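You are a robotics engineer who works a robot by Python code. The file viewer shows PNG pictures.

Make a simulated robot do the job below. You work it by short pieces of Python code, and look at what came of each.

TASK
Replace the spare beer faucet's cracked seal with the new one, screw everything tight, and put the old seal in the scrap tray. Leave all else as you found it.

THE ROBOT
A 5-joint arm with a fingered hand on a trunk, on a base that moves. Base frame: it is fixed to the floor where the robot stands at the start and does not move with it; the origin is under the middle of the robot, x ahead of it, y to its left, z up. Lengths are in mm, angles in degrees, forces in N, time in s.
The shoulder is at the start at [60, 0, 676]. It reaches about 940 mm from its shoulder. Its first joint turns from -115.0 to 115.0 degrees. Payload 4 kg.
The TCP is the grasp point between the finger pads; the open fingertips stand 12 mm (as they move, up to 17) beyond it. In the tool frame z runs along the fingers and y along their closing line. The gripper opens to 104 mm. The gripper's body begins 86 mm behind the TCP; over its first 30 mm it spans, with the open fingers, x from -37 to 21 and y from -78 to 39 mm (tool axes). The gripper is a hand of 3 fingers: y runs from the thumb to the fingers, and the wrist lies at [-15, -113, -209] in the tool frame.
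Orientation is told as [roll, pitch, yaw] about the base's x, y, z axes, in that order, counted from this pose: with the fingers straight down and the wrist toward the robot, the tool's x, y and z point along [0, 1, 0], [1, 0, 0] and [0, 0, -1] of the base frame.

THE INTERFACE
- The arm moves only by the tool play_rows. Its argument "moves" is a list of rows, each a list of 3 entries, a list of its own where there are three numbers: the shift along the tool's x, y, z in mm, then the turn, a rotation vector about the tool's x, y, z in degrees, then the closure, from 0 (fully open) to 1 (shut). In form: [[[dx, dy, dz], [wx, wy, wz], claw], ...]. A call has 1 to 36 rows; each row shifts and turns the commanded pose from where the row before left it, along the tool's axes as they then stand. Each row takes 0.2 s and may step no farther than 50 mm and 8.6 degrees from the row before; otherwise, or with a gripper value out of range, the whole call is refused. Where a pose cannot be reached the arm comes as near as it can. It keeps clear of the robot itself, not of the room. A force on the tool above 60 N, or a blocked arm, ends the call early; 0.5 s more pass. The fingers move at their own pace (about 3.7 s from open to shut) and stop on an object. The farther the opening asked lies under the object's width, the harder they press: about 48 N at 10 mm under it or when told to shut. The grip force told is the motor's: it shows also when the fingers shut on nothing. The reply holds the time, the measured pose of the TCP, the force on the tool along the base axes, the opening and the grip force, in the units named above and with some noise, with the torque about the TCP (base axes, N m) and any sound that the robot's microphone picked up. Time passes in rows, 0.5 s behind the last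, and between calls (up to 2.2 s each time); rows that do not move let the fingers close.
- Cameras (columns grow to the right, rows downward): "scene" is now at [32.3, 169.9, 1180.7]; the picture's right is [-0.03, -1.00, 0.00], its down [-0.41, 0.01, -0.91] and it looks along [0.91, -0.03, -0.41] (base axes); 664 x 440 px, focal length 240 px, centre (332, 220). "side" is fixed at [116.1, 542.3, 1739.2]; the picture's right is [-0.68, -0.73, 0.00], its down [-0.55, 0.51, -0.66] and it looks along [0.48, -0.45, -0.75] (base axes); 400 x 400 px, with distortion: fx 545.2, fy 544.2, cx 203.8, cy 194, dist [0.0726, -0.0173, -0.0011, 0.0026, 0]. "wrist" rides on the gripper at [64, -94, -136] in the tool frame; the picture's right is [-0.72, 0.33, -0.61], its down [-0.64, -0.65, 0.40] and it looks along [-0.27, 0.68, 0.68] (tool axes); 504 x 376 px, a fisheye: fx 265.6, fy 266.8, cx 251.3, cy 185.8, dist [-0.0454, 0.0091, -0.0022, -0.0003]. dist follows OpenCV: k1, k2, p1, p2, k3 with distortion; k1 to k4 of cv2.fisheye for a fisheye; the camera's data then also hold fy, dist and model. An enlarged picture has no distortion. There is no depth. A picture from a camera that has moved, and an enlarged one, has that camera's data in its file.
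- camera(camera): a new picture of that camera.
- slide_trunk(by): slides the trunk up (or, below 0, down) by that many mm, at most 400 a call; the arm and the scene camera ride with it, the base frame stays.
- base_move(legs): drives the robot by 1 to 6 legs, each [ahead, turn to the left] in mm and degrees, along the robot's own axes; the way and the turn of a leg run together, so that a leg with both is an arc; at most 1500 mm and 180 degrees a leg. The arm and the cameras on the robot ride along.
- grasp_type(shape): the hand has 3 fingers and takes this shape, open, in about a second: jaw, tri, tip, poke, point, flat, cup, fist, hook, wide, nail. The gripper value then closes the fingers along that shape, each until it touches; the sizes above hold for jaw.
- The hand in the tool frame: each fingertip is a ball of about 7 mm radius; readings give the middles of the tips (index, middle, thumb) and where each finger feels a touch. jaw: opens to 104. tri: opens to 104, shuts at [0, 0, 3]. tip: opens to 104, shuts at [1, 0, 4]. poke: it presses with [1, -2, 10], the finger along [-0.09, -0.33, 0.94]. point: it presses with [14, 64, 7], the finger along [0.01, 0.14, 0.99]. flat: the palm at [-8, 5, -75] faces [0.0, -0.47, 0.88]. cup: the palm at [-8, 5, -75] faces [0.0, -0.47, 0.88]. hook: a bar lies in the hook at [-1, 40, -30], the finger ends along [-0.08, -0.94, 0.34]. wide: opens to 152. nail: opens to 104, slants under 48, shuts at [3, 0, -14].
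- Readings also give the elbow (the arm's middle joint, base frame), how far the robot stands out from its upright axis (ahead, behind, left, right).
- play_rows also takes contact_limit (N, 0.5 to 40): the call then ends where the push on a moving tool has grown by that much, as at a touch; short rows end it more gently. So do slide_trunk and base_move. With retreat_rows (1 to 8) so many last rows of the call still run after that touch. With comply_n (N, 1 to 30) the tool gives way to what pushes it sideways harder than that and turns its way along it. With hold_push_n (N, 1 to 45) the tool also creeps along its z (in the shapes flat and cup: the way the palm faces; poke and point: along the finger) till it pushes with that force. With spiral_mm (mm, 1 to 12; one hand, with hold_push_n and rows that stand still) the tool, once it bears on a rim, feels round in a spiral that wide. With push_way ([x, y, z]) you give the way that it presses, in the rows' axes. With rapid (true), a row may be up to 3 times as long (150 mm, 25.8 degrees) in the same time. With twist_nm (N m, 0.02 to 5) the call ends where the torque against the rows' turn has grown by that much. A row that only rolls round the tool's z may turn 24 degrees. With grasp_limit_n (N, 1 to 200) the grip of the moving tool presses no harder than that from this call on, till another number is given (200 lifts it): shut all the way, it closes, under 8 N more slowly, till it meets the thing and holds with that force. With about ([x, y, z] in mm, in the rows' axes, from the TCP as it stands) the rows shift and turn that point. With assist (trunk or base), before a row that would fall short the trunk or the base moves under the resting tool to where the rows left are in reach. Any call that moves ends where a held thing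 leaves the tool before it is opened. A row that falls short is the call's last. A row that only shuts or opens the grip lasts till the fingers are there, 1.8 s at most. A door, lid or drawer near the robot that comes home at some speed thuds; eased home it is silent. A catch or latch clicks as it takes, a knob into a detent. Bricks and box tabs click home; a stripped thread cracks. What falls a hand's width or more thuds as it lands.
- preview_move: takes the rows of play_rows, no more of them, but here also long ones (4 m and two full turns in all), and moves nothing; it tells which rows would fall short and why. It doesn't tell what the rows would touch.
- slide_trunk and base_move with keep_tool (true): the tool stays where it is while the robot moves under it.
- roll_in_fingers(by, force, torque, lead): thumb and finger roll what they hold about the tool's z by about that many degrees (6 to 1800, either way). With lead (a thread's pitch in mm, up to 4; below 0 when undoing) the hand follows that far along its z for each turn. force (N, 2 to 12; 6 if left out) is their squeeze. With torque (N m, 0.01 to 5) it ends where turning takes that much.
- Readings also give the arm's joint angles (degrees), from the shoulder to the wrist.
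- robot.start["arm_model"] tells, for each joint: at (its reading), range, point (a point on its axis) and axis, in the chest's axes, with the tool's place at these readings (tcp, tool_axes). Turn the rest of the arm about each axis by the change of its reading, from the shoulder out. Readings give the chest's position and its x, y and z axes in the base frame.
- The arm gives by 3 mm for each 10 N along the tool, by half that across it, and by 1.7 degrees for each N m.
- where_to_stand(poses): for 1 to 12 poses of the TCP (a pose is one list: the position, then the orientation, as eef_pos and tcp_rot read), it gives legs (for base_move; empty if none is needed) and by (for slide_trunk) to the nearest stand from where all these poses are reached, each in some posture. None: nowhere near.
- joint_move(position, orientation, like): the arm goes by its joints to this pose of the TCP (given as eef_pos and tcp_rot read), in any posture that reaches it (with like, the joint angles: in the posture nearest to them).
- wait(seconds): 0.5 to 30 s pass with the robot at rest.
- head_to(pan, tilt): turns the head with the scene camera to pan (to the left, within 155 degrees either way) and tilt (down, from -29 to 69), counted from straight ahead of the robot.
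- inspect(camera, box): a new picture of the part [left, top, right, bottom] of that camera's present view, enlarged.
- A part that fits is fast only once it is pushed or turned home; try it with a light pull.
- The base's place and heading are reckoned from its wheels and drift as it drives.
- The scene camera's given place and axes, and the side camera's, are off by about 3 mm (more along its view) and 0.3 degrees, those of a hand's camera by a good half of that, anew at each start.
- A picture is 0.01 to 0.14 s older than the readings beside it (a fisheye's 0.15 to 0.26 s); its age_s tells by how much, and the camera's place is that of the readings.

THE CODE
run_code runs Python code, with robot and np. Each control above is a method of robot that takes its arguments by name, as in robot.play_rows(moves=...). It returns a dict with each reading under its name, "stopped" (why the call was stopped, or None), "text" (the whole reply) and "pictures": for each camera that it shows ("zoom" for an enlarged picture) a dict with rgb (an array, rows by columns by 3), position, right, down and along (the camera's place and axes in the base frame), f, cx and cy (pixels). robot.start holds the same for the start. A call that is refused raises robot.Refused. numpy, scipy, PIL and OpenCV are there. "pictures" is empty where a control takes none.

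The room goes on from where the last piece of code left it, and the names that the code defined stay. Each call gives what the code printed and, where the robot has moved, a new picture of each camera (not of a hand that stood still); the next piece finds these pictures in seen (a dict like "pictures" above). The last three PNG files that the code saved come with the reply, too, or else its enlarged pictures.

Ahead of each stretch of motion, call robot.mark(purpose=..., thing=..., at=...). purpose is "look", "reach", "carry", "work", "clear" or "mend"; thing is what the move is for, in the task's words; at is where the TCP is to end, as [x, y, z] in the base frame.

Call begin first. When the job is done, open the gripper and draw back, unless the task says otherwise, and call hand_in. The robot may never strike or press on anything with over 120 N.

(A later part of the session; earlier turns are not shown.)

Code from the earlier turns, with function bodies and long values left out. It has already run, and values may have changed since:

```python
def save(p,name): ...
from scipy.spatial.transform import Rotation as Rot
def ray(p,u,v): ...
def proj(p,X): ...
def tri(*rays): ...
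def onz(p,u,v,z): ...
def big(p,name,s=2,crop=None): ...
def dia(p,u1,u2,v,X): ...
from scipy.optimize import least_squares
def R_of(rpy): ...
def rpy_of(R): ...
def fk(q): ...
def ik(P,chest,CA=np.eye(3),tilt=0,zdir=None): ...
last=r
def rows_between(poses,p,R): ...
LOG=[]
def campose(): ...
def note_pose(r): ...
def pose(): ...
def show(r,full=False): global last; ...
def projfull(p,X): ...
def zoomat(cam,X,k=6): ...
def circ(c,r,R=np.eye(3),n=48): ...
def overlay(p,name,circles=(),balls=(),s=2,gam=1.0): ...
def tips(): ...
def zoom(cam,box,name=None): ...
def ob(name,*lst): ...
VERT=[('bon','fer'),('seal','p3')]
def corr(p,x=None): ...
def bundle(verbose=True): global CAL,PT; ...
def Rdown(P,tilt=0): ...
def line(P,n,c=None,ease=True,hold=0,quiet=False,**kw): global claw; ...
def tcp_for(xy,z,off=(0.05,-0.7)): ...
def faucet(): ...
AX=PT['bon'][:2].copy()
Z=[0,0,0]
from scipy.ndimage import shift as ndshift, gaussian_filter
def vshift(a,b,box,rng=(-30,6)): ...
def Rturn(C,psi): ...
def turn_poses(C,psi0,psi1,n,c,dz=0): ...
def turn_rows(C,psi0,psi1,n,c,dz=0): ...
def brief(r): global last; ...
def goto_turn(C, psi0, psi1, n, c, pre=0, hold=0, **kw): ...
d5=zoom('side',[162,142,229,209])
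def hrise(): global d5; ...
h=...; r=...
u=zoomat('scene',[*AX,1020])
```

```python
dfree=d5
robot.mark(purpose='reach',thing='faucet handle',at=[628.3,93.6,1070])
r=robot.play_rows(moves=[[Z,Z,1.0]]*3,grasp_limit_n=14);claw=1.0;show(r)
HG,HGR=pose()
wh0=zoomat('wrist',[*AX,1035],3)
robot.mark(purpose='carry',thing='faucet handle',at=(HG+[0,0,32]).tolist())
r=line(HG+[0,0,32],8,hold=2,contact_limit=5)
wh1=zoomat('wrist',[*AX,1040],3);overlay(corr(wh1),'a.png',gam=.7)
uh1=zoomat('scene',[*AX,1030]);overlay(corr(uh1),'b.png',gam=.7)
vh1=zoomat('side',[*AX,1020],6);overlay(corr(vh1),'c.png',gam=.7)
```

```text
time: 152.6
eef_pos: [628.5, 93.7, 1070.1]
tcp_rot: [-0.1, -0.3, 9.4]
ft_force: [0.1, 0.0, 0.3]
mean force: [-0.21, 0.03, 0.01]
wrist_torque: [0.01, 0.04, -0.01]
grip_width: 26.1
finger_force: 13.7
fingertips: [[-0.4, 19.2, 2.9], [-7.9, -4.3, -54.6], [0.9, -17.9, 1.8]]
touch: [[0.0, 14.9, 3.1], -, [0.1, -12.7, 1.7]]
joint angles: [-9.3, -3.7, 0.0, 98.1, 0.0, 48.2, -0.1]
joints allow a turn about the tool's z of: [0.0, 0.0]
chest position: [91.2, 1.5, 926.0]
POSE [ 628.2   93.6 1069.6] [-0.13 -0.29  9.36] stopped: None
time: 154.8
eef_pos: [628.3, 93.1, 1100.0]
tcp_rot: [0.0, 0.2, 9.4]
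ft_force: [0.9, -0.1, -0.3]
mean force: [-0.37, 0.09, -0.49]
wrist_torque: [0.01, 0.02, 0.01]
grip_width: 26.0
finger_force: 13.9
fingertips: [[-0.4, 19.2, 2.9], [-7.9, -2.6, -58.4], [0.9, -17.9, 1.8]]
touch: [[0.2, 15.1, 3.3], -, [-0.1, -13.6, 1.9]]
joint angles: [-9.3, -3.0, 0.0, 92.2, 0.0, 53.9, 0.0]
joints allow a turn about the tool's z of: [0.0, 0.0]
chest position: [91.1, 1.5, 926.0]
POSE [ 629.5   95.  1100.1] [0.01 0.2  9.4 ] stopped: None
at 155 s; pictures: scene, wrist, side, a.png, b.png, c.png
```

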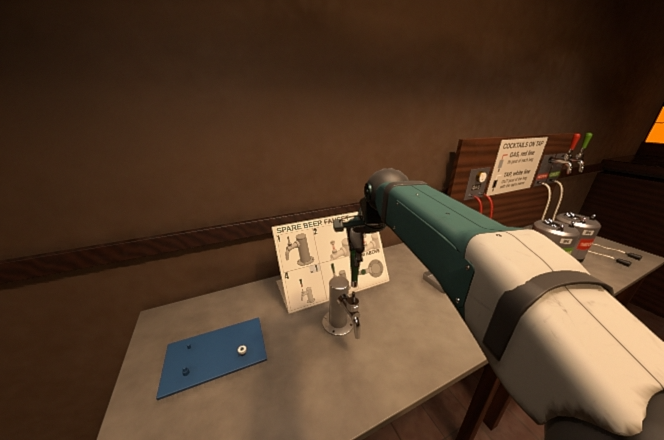

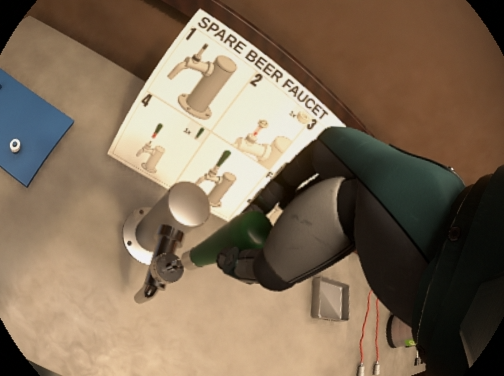

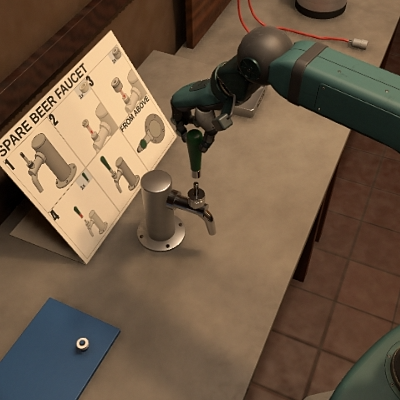

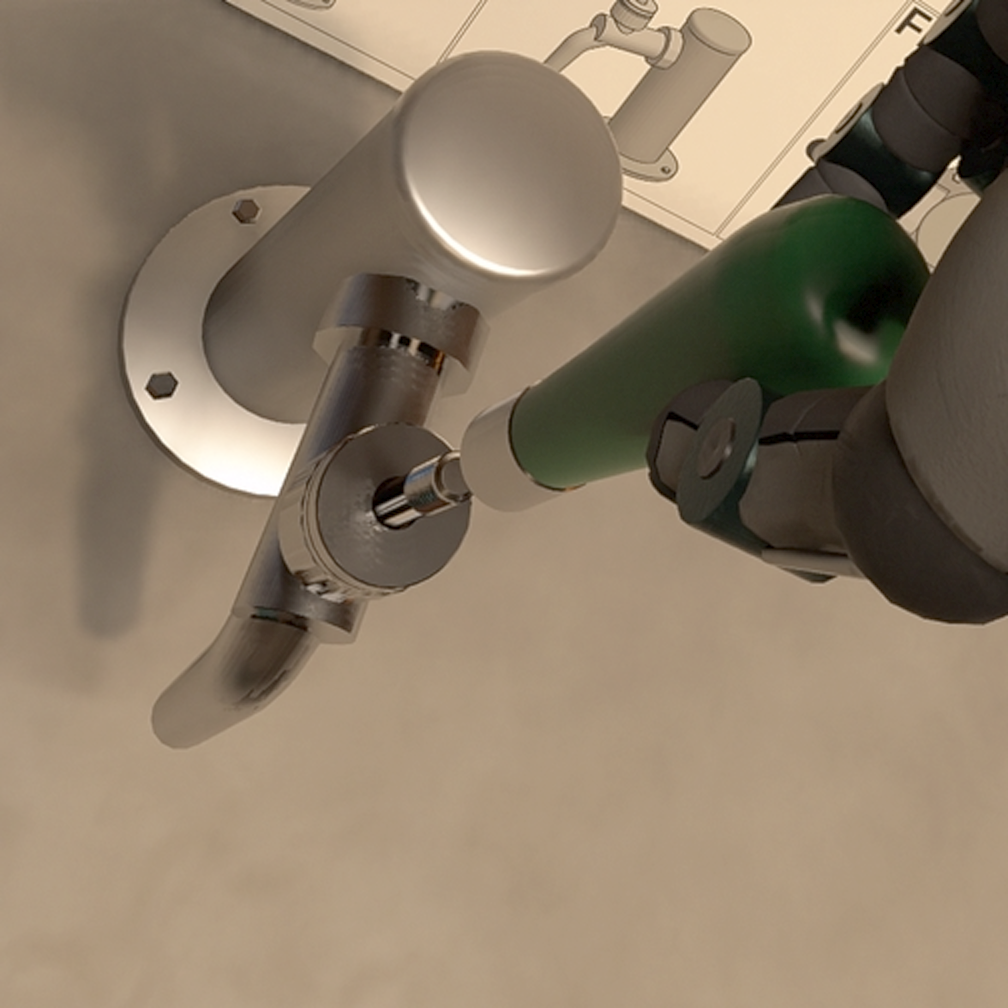

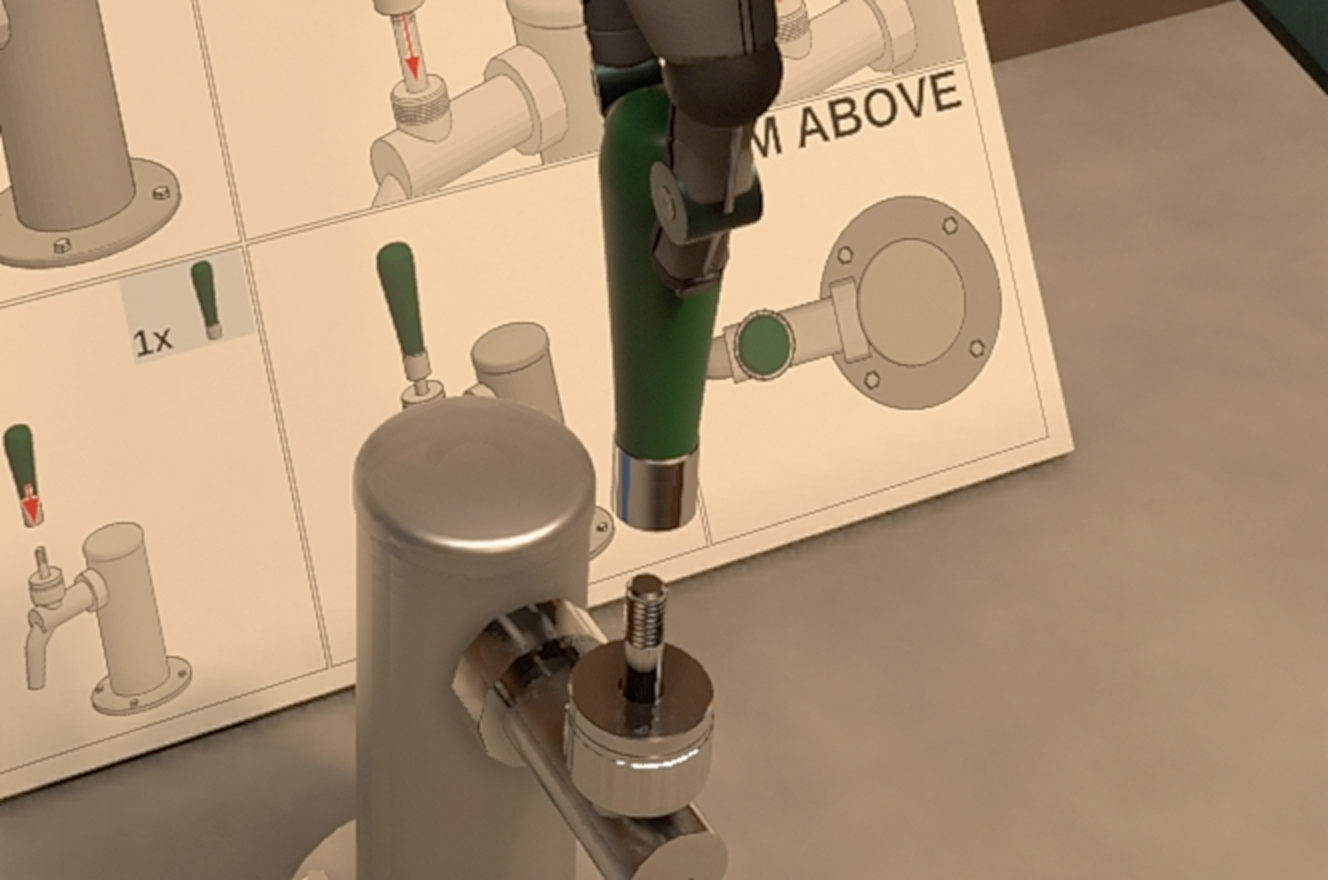

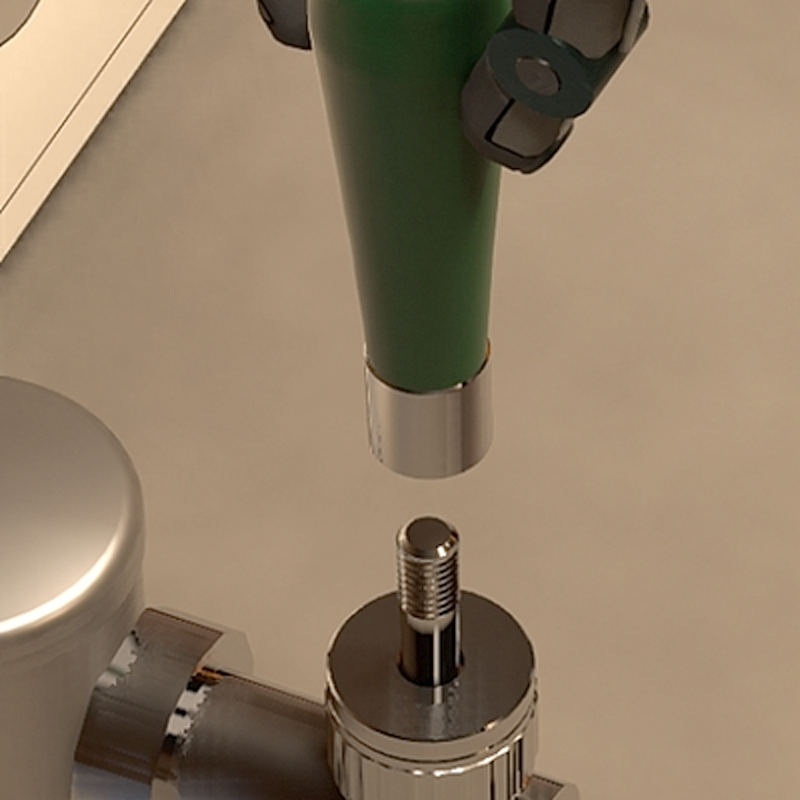

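```python
def tri2(*l): return tri(*[ray(corr(p),u/2,v/2) for p,u,v in l])
print('lever top',tri2((uh1,647,582),(vh1,428,533)),tri2((uh1,647,582),(vh1,428,533),(wh1,457,476)))
print('bonnet',tri2((uh1,641,689),(vh1,431,663)))
F=tri2((uh1,657,446),(vh1,427,352));print('ferrule',F)
p,R=pose();print(R.T@(F[0]-p),R.T@(F[0]-last['eef_pos']))
print('before lift',HGR.T@(np.array([*AX,1004.2])-HG))
c=[(PT['b1'],1),(PT['b3'],1),([*AX,964.9],16.3),(F[0],9.5),(F[0]-[0,0,18],9.5),([*AX,995],3.3)]
overlay(corr(wh1),'a.png',c,gam=.7);overlay(corr(uh1),'b.png',c,tips(),gam=.7);overlay(corr(vh1),'c.png',c,tips(),gam=.7)
print(np.array([ (-l[1].T@l[0]).round(1) for l in LOG]))
print(fk(last['joint angles'])[0]+last['chest position'])
```

```text
lever top (array([628.3,  93.4, 996.4]), [0.3, 0.3]) (array([628.6,  93.6, 996.3]), [0.5, 0.4, 0.7])
bonnet (array([628.6,  93.2, 965.4]), [0.1, 0.1])
ferrule (array([ 628.6,   92.4, 1034.6]), [0.5, 0.5])
[-2.41130035 -1.05702726 65.4571351 ] [-0.75016453  0.40581196 65.39887285]
before lift [-4.93047880e-01  2.55814088e-03  6.54224018e+01]
[[  63.1  -94.6 -134.8]
 [  64.   -93.9 -136.6]
 [  63.1  -94.6 -134.8]
 [  63.5  -95.2 -135.7]
 [  63.5  -94.6 -135. ]
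 [  63.5  -94.6 -135. ]
 [  63.4  -94.7 -135. ]
 [  63.3  -94.8 -135. ]
 [  63.4  -94.6 -135.1]
 [  63.4  -95.5 -135.5]
 [  63.6  -94.9 -136. ]
 [  64.5  -93.6 -136.2]
 [  64.7  -94.8 -134.9]
 [  63.7  -94.8 -134.5]
 [  62.9  -95.1 -134.4]
 [  63.   -95.1 -134.4]
 [  63.8  -95.1 -134.4]
 [  63.9  -95.1 -134.4]
 [  63.9  -95.1 -134.4]
 [  63.9  -95.1 -134.4]
 [  63.8  -95.1 -134.5]
 [  63.9  -95.1 -134.5]
 [  63.9  -95.1 -134.4]
 [  63.8  -95.1 -134.4]
 [  63.8  -95.1 -134.4]
 [  65.3  -93.3 -135. ]]
[ 628.93882899   94.96116887 1099.86251167]
at 155 s; pictures: a.png, b.png, c.png
```

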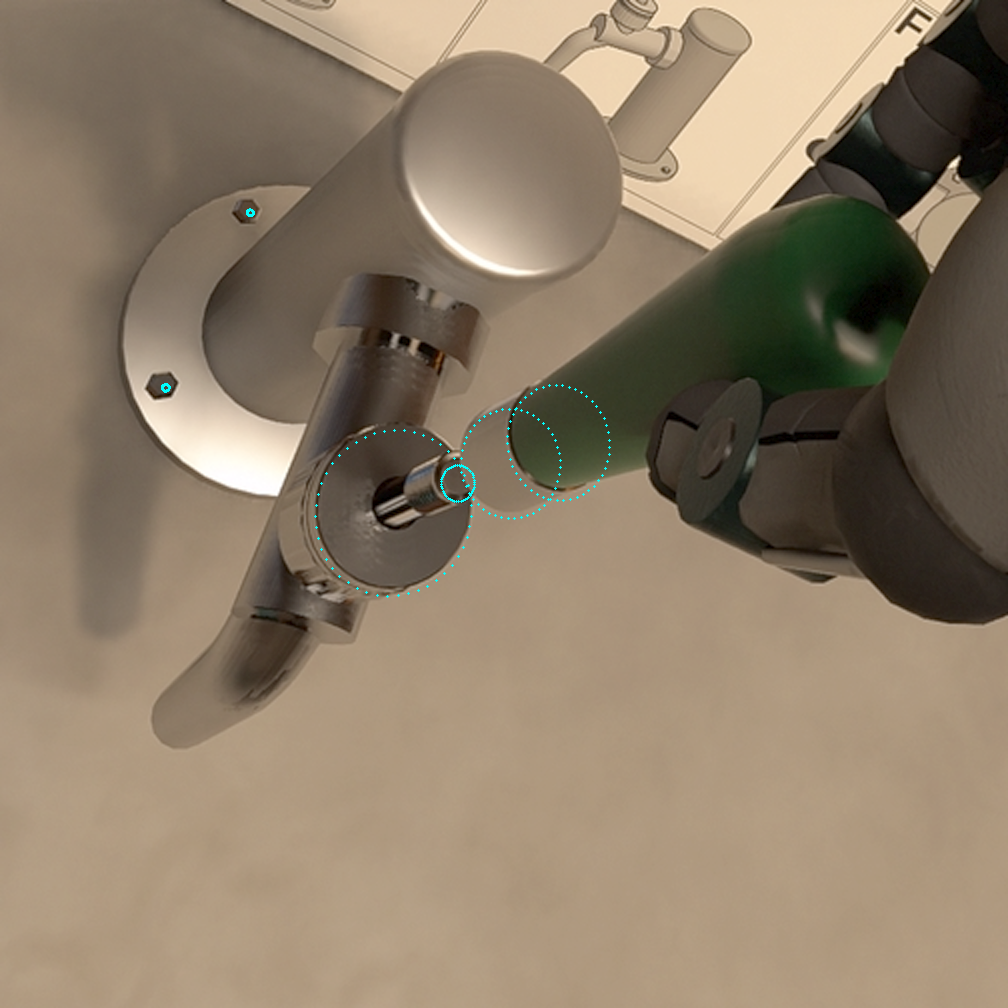

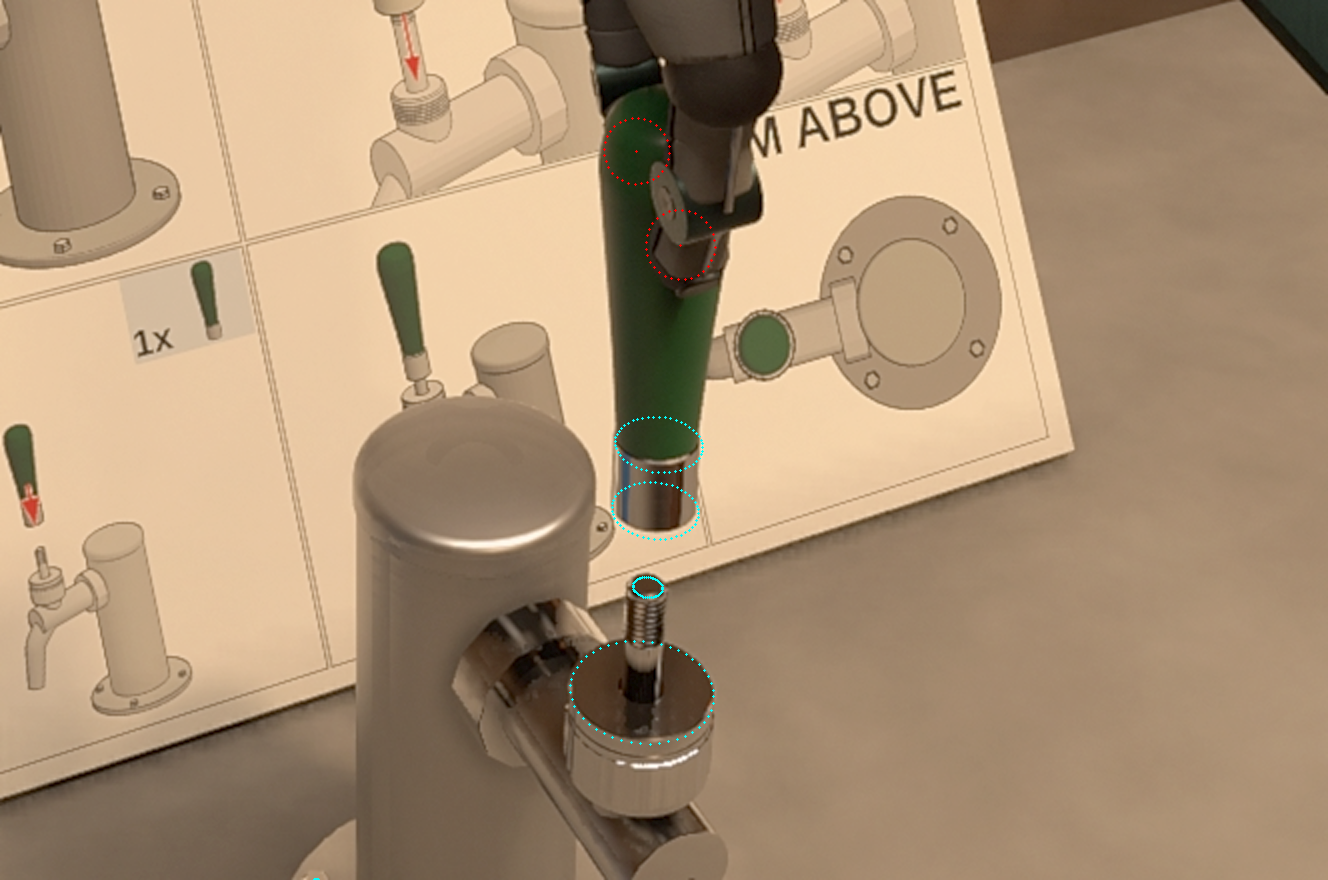

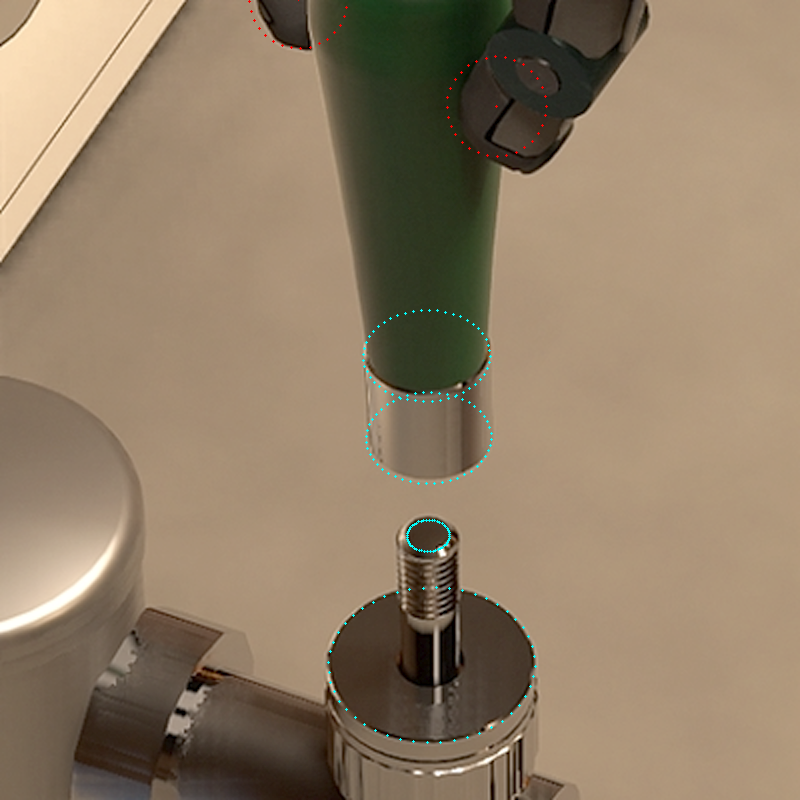

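```python
_t=np.mean([l[0] for l in LOG[:15]+LOG[-2:]],0);_Q=Rot.from_matrix([l[1] for l in LOG]).mean().as_matrix()
def cpose():
    c,C=campose();return c+C@_t,C@_Q
def pose():
    return np.array(last['eef_pos'],float),cpose()[1]
def zoom(cam,box,name=None):
    z=robot.inspect(camera=cam,box=box)['pictures']['zoom'];z['g']=cam;cp,z['Rt']=cpose();z['pt']=np.array(last['eef_pos'],float)
    if cam=='wrist': z['raw']=np.array(z['position']);z['position']=z['raw']+z['pt']-cp
    if name: save(z,name)
    return z
from scipy.special import comb
def curve(pts,n,c=None,hold=2,tilt=(0,0),cs=0.0,**kw):
    global claw
    p,R=pose();P=np.array([p]+[np.array(a,float) for a in pts]);m=len(P)-1
    t=np.linspace(0,1,400);B=sum(comb(m,k)*(t**k*(1-t)**(m-k))[:,None]*P[k] for k in range(m+1))
    L=np.r_[0,np.cumsum(np.linalg.norm(np.diff(B,axis=0),axis=1))];c=claw if c is None else c;poses=[]
    for i in range(1,n+1):
        s=i/n;s=s*s*(3-2*s);X=np.array([np.interp(s*L[-1],L,B[:,k]) for k in range(3)])
        poses.append((X,Rdown(X,tilt[0]+(tilt[1]-tilt[0])*s),c if s>=cs else claw))
    poses+=[poses[-1]]*hold
    r=robot.play_rows(moves=rows_between(poses,p,R),**kw);claw=c;show(r);return r
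P1=PT['p1'].copy();G=tcp_for(P1,P1[2]+14+81.4,(-0.7,0.3))
robot.mark(purpose='carry',thing='faucet handle',at=G.tolist())
r=curve([[625,300,1105],[G[0],G[1],1040],G],20)
wa=zoomat('wrist',P1+[0,0,15],6);overlay(corr(wa),'a.png',gam=.7)
ua=zoomat('scene',P1+[0,0,15]);overlay(corr(ua),'b.png',gam=.7)
wb=zoomat('wrist',PT['p2'],6);overlay(corr(wb),'c.png',[(PT['p2'],4)],gam=.7)
print(cpose()[0])
```

```text
time: 159.3
eef_pos: [622.9, 563.0, 917.5]
tcp_rot: [0.1, -0.1, 48.6]
ft_force: [0.6, 0.4, -0.4]
mean force: [-0.26, 0.18, -0.71]
wrist_torque: [0.01, 0.01, 0.02]
grip_width: 26.0
finger_force: 13.9
fingertips: [[-0.4, 19.2, 2.9], [-7.9, -2.6, -58.4], [0.9, -17.9, 1.8]]
touch: [[-0.1, 15.0, 2.9], -, [0.8, -13.4, 1.7]]
joint angles: [-48.8, 44.4, 0.0, 54.2, 0.0, 44.2, 0.2]
joints allow a turn about the tool's z of: [0.0, 0.0]
chest position: [91.2, 1.7, 926.0]
POSE [622.9 563.  917.5] [ 0.09 -0.16 48.68] stopped: None
[622.83246049 563.36458383 917.60329362]
at 159 s; pictures: scene, wrist, side, a.png, b.png, c.png
```

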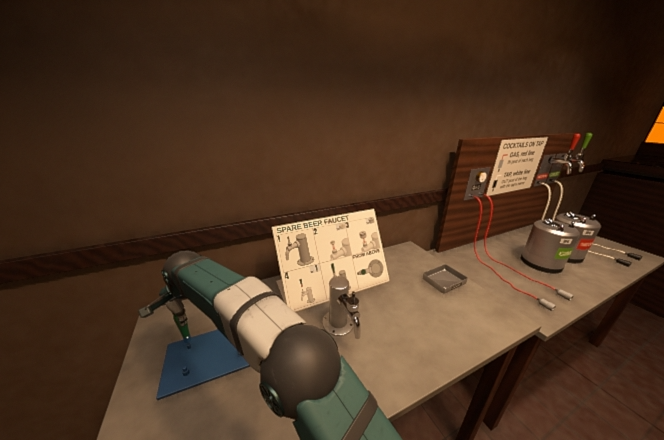

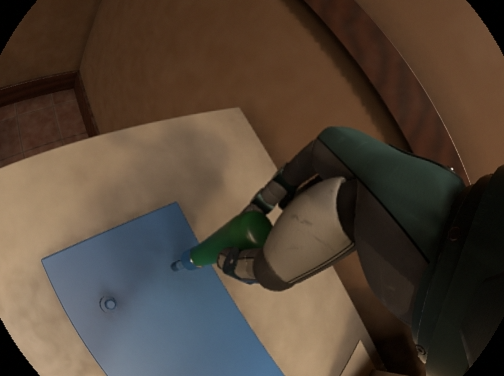

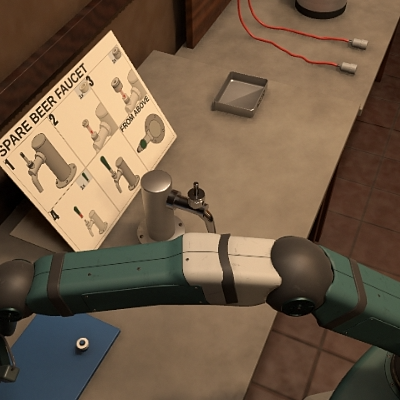

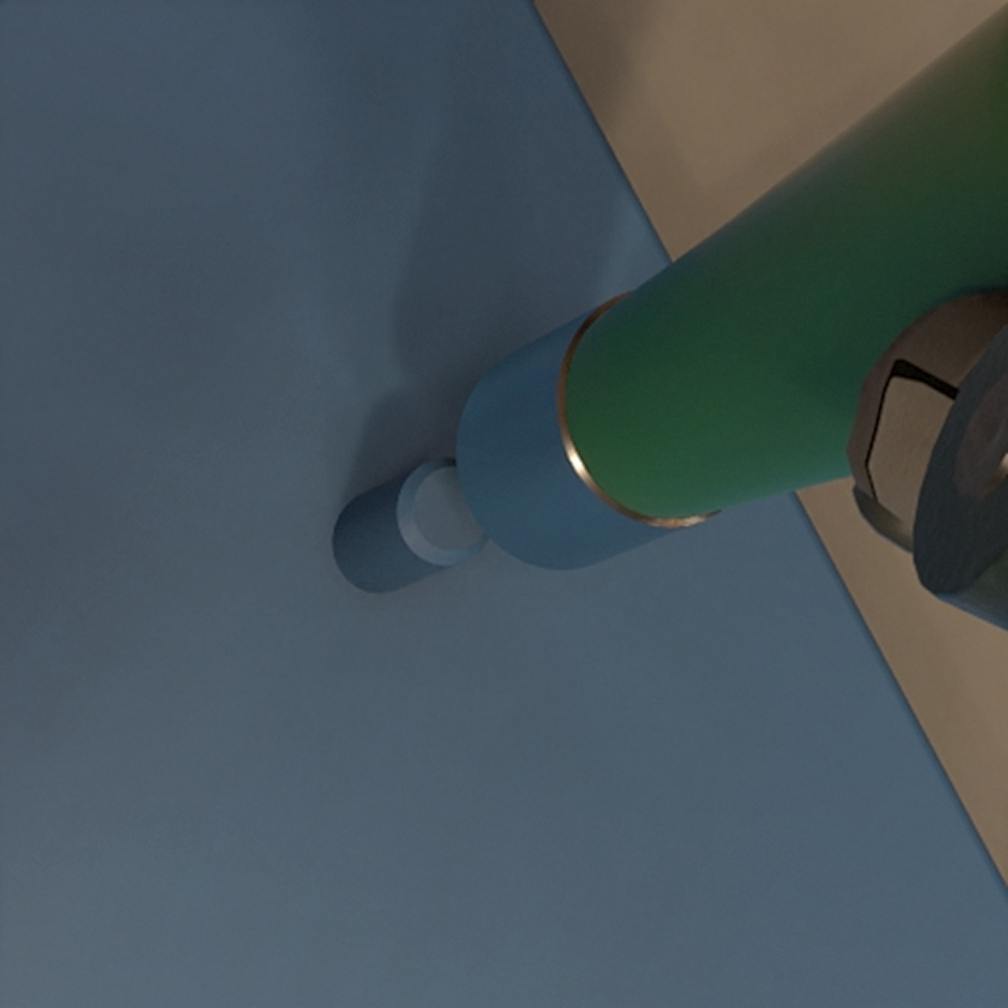

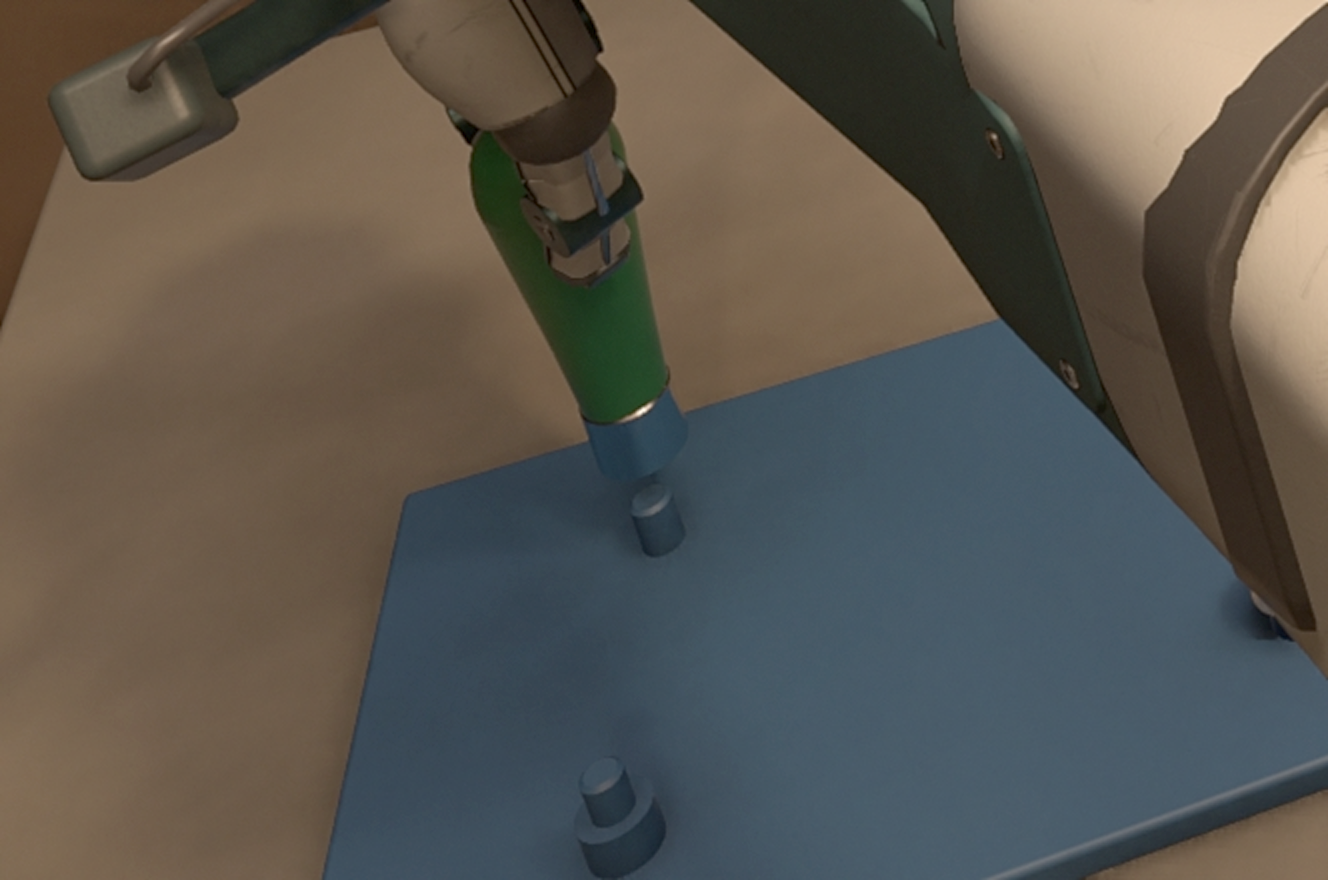

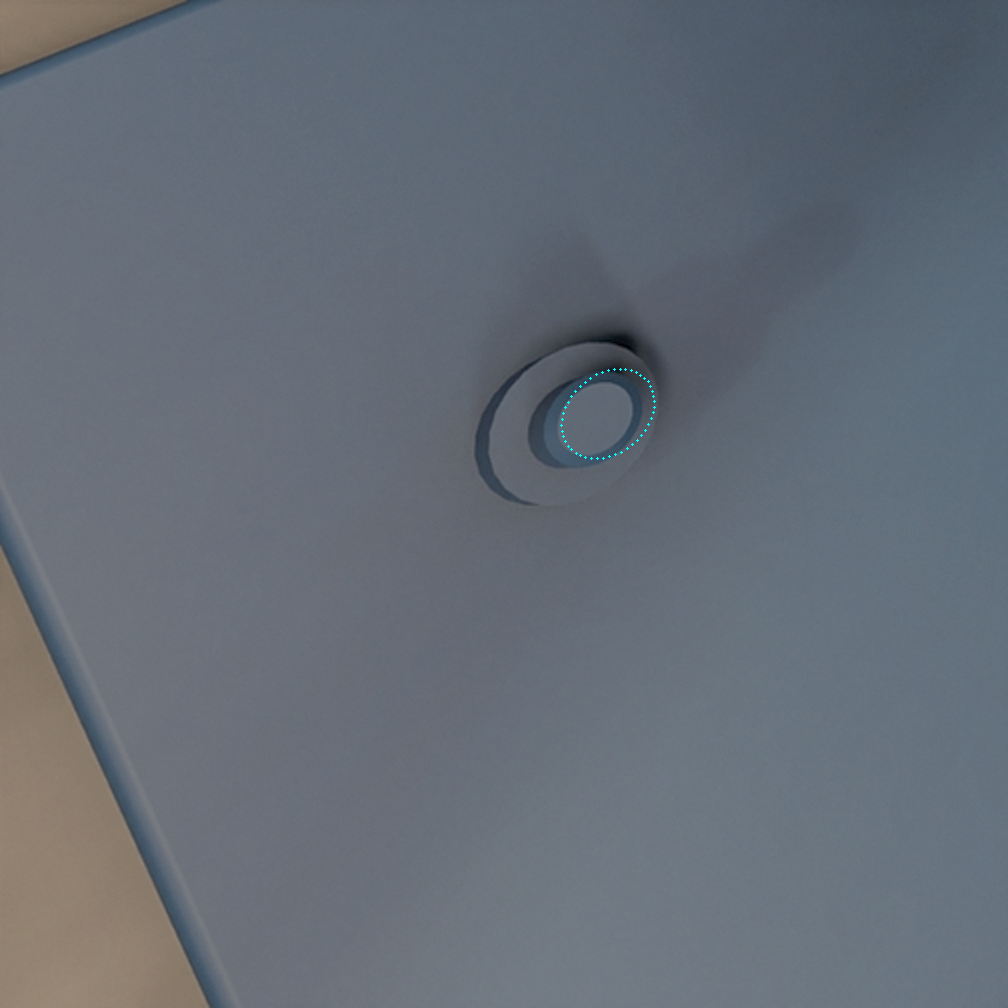

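```python
def fitcirc(views,X0,r=None,z=None):
    rays=[ray(corr(p),u/2,v/2) for p,pts in views for u,v in pts]
    def f(x):
        res=[np.linalg.norm((o+d*(x[2]-o[2])/d[2])[:2]-x[:2])-x[3] for o,d in rays]
        if r is not None: res.append((x[3]-r)*5)
        if z is not None: res.append((x[2]-z)*5)
        return res
    s=least_squares(f,np.r_[X0,r or 10]);return s.x.round(2),round(float(np.std(s.fun)),2)
ob('p1',(wa,451,508,3),(ua,651,497));ob('p2',(wb,597,418,3),(ua,602,773))
ob('lev',(uh1,647,582),(vh1,428,533),(wh1,457,476,3));VERT.append(('lev','bon'))
bundle()
pe=tri2((wa,451,508),(ua,651,497));print('peg',pe)
fb=fitcirc([(wa,[(484,378),(463,410),(456,450),(462,495),(485,535),(520,561),(560,569),(590,565)]),(ua,[(603,472),(622,478),(645,475),(668,463),(684,444),(688,428)])],[622,562,836]);print(fb)
c=[(fb[0][:3],fb[0][3]),(fb[0][:3]+[0,0,18],9.5),(pe[0],3.5),(pe[0]-[0,0,13],4.5)]
overlay(corr(wa),'a.png',c,gam=.7);overlay(corr(ua),'b.png',c,gam=.7)
```

```text
cost 27.9 dof 77 cal [-0.01 -0.79 -0.3   0.08 -0.07 -0.16  6.04 -0.47  1.44 -0.48  0.1   0.15
  1.19 -1.11 -1.47  0.12 -0.34 -0.04  0.13  0.1  -0.06]
b1 [667.  142.2 808. ] [1.1 0.8 1.5]
b2 [691.6  85.  808.1] [1.2 0.9 1.5]
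b3 [723.9 166.7 808.1] [1.2 0.8 1.5]
bon [628.6  92.7 964.8] [0.8 0.7 1. ]
fer [628.6  92.6 997.7] [0.8 0.7 1. ]
lev [628.6  92.9 995.9] [0.8 0.7 1.1]
m1 [727.8 388.7 808.5] [1.4 1.  1.5]
m2 [581.7 331.1 808.5] [1.  0.8 1.5]
m3 [632.3 628.6 808.5] [1.5 1.4 1.5]
p1 [619.7 560.5 821.8] [1.3 0.7 1.8]
p2 [544.4 530.6 831.7] [1.  0.6 1.5]
p3 [595.8 400.3 832.1] [1.  0.8 1.3]
seal [595.8 400.3 828.5] [1.  0.8 1.3]
tip1 [ 655.8   99.9 1106.6] [0.6 0.5 0.6]
tip2 [ 662.    97.3 1064.3] [0.5 0.5 0.5]
tr0 [ 830.9 -283.5  830.3] [5.6 4.8 4.8]
tr1 [ 925.8 -238.6  829.7] [6.3 4.7 5. ]
tr2 [ 981.5 -355.5  831.9] [7.1 5.8 5.3]
tr3 [ 890.3 -404.2  830.6] [6.5 6.  5.1]
[('fer', 'scene', array([ 0.2, -1.9]))]
peg (array([619.3, 560.3, 822.5]), [0.1, 0.1])
(array([624.24, 561.75, 834.09,   9.36]), 0.19)
at 159 s; pictures: a.png, b.png
```

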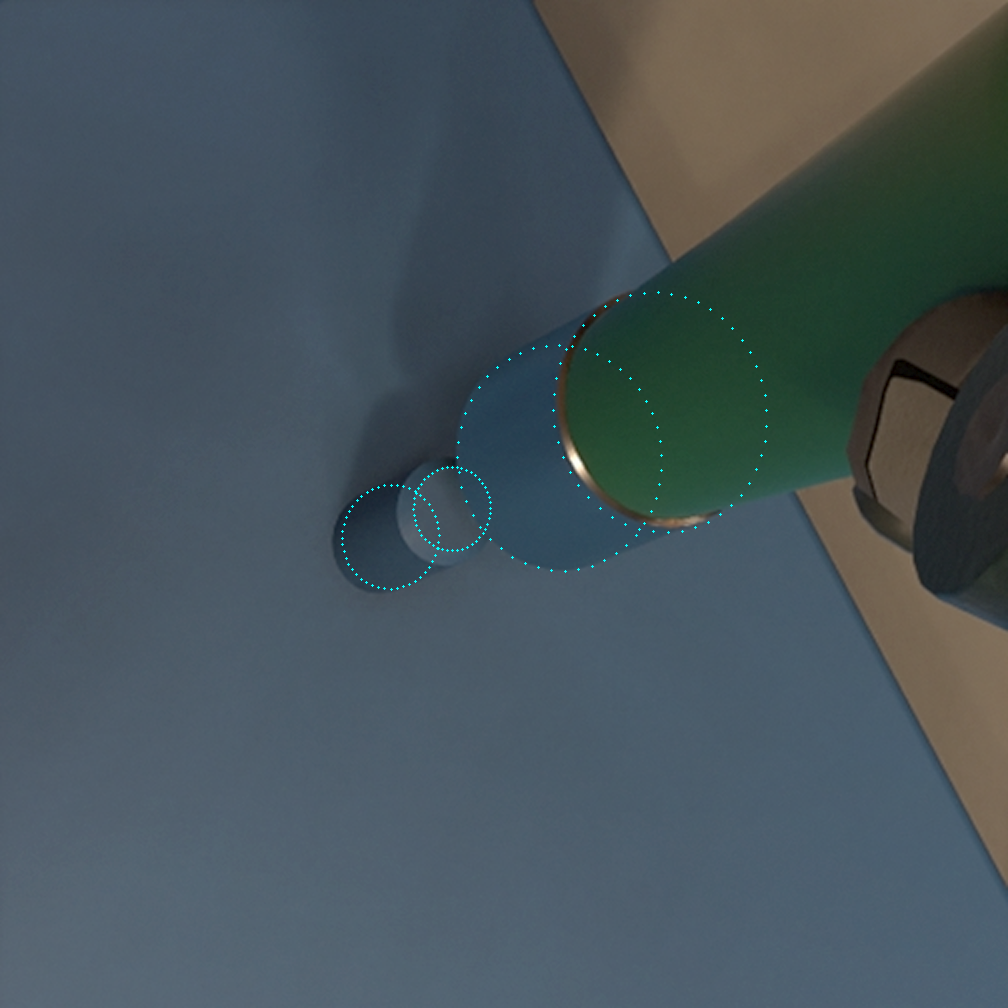

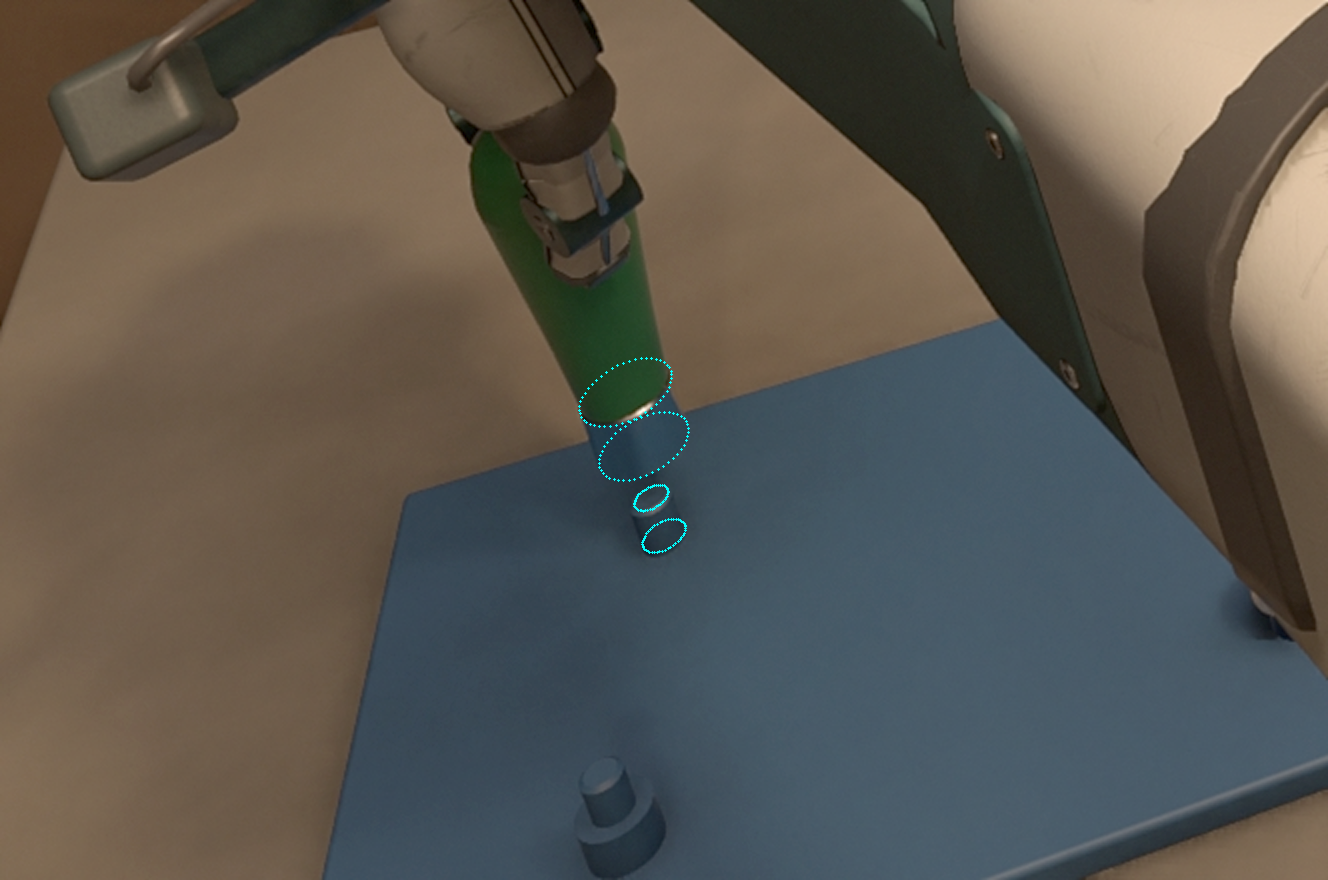

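```python
from scipy.ndimage import map_coordinates
def edgepts(p,c,r,arc=(-75,75),w=2.5,n=25):
    # arc in degrees about the side facing the camera
    q=corr(p);im=gaussian_filter(np.sqrt(p['rgb'].astype(float)),(.7,.7,0));c=np.array(c,float)
    a0=np.arctan2(*(q['position']-c)[[1,0]]);out=[]
    for a in a0+np.radians(np.linspace(*arc,n)):
        X=c+r*np.array([np.cos(a),np.sin(a),0]);u=proj(q,X);t=proj(q,X+.1*np.array([-np.sin(a),np.cos(a),0]))-u
        nn=np.array([t[1],-t[0]])/np.linalg.norm(t);s=np.arange(-w-.5,w+.51,.1);pp=u-.5+s[:,None]*nn
        v=np.stack([map_coordinates(im[...,k],pp[:,::-1].T,order=3,mode='nearest') for k in range(3)],1)
        g=np.linalg.norm(v[10:]-v[:-10],axis=1);k=g.argmax()
        if 0<k<len(g)-1: out.append(2*(u+s[k+5]*nn))
    return out
def autocirc(views,X0,r0,r=None,z=None,w=2.5):
    x=np.r_[X0,r0]
    for it in range(2):
        V=[(p,edgepts(p,x[:3],x[3],arc,w)) for p,arc in views]
        rays=[ray(corr(p),u/2,v/2) for p,pts in V for u,v in pts]
        def f(x):
            res=[np.linalg.norm((o+d*(x[2]-o[2])/d[2])[:2]-x[:2])-x[3] for o,d in rays]
            if r is not None: res+=[(x[3]-r)]*60
            if z is not None: res+=[(x[2]-z)]*60
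            return res
        s=least_squares(f,x,loss='soft_l1',f_scale=.1);x=s.x
    return x.round(2),round(float(np.median(np.abs(s.fun[:len(rays)]))),3),[len(v[1]) for v in V]
A=(-75,75)
print(autocirc([(wa,A),(ua,A)],fb[0][:3],9.4),autocirc([(wa,A)],fb[0][:3],9.4,z=836.1))
print('peg base',autocirc([(wa,A),(ua,A)],[619.3,560.3,808],4.6))
print('before',autocirc([(vh1,A),(uh1,A)],[628.6,92.4,1018.4],9.4),wh1['pt'])
```

```text
(array([624.6 , 562.03, 833.49,   9.51]), 0.038, [25, 25]) (array([623.32, 561.71, 836.1 ,   9.45]), 0.018, [25])
peg base (array([618.96, 560.21, 808.12,   4.49]), 0.024, [25, 25])
before (array([ 627.44,   92.99, 1019.59,    9.85]), 0.133, [25, 25]) [ 629.47210076   94.9777596  1100.05351639]
at 159 s; pictures: none, as the robot has not moved
```

```python
p,R=pose();G=p+[-5.3,-1.7,-9]
robot.mark(purpose='carry',thing='faucet handle',at=G.tolist())
r=line(G,4,hold=2,contact_limit=3)
wa2=zoomat('wrist',P1+[0,0,15],6);ua2=zoomat('scene',P1+[0,0,15])
g=np.array([624.6,562,833.5])+pose()[0]-p
f1=autocirc([(wa2,A),(ua2,A)],g,9.5,r=9.5,w=4);f2=autocirc([(wa2,A),(ua2,A)],[619,560.2,808.1],4.5,r=4.5,w=5);print(g,f1,f2,cpose()[0])
c=[(f1[0][:3],9.5),(f2[0][:3],4.5)]
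overlay(corr(wa2),'a.png',c,gam=.7);overlay(corr(ua2),'b.png',c,gam=.7)
```

```text
time: 160.7
eef_pos: [618.6, 560.2, 908.2]
tcp_rot: [0.0, 0.3, 49.1]
ft_force: [-0.1, -0.1, -1.1]
mean force: [-0.1, 0.11, -0.24]
wrist_torque: [0.0, 0.01, 0.01]
grip_width: 26.0
finger_force: 14.2
fingertips: [[-0.4, 19.2, 2.9], [-7.9, -2.6, -58.4], [0.9, -17.9, 1.8]]
touch: [[-0.1, 15.4, 2.9], -, [-0.3, -12.8, 2.0]]
joint angles: [-49.0, 44.0, 0.0, 56.5, 0.0, 42.8, -0.2]
joints allow a turn about the tool's z of: [0.0, 0.0]
chest position: [91.2, 1.7, 926.0]
POSE [618.6 560.2 908.2] [-0.17  0.24 49.18] stopped: None
[620.3 559.2 824.2] (array([618.97, 559.43, 824.73,   9.5 ]), 0.107, [15, 25]) (array([618.54, 559.78, 808.78,   4.5 ]), 0.092, [16, 25]) [619.02330104 561.63263995 908.44105557]
at 161 s; pictures: scene, wrist, side, a.png, b.png
```

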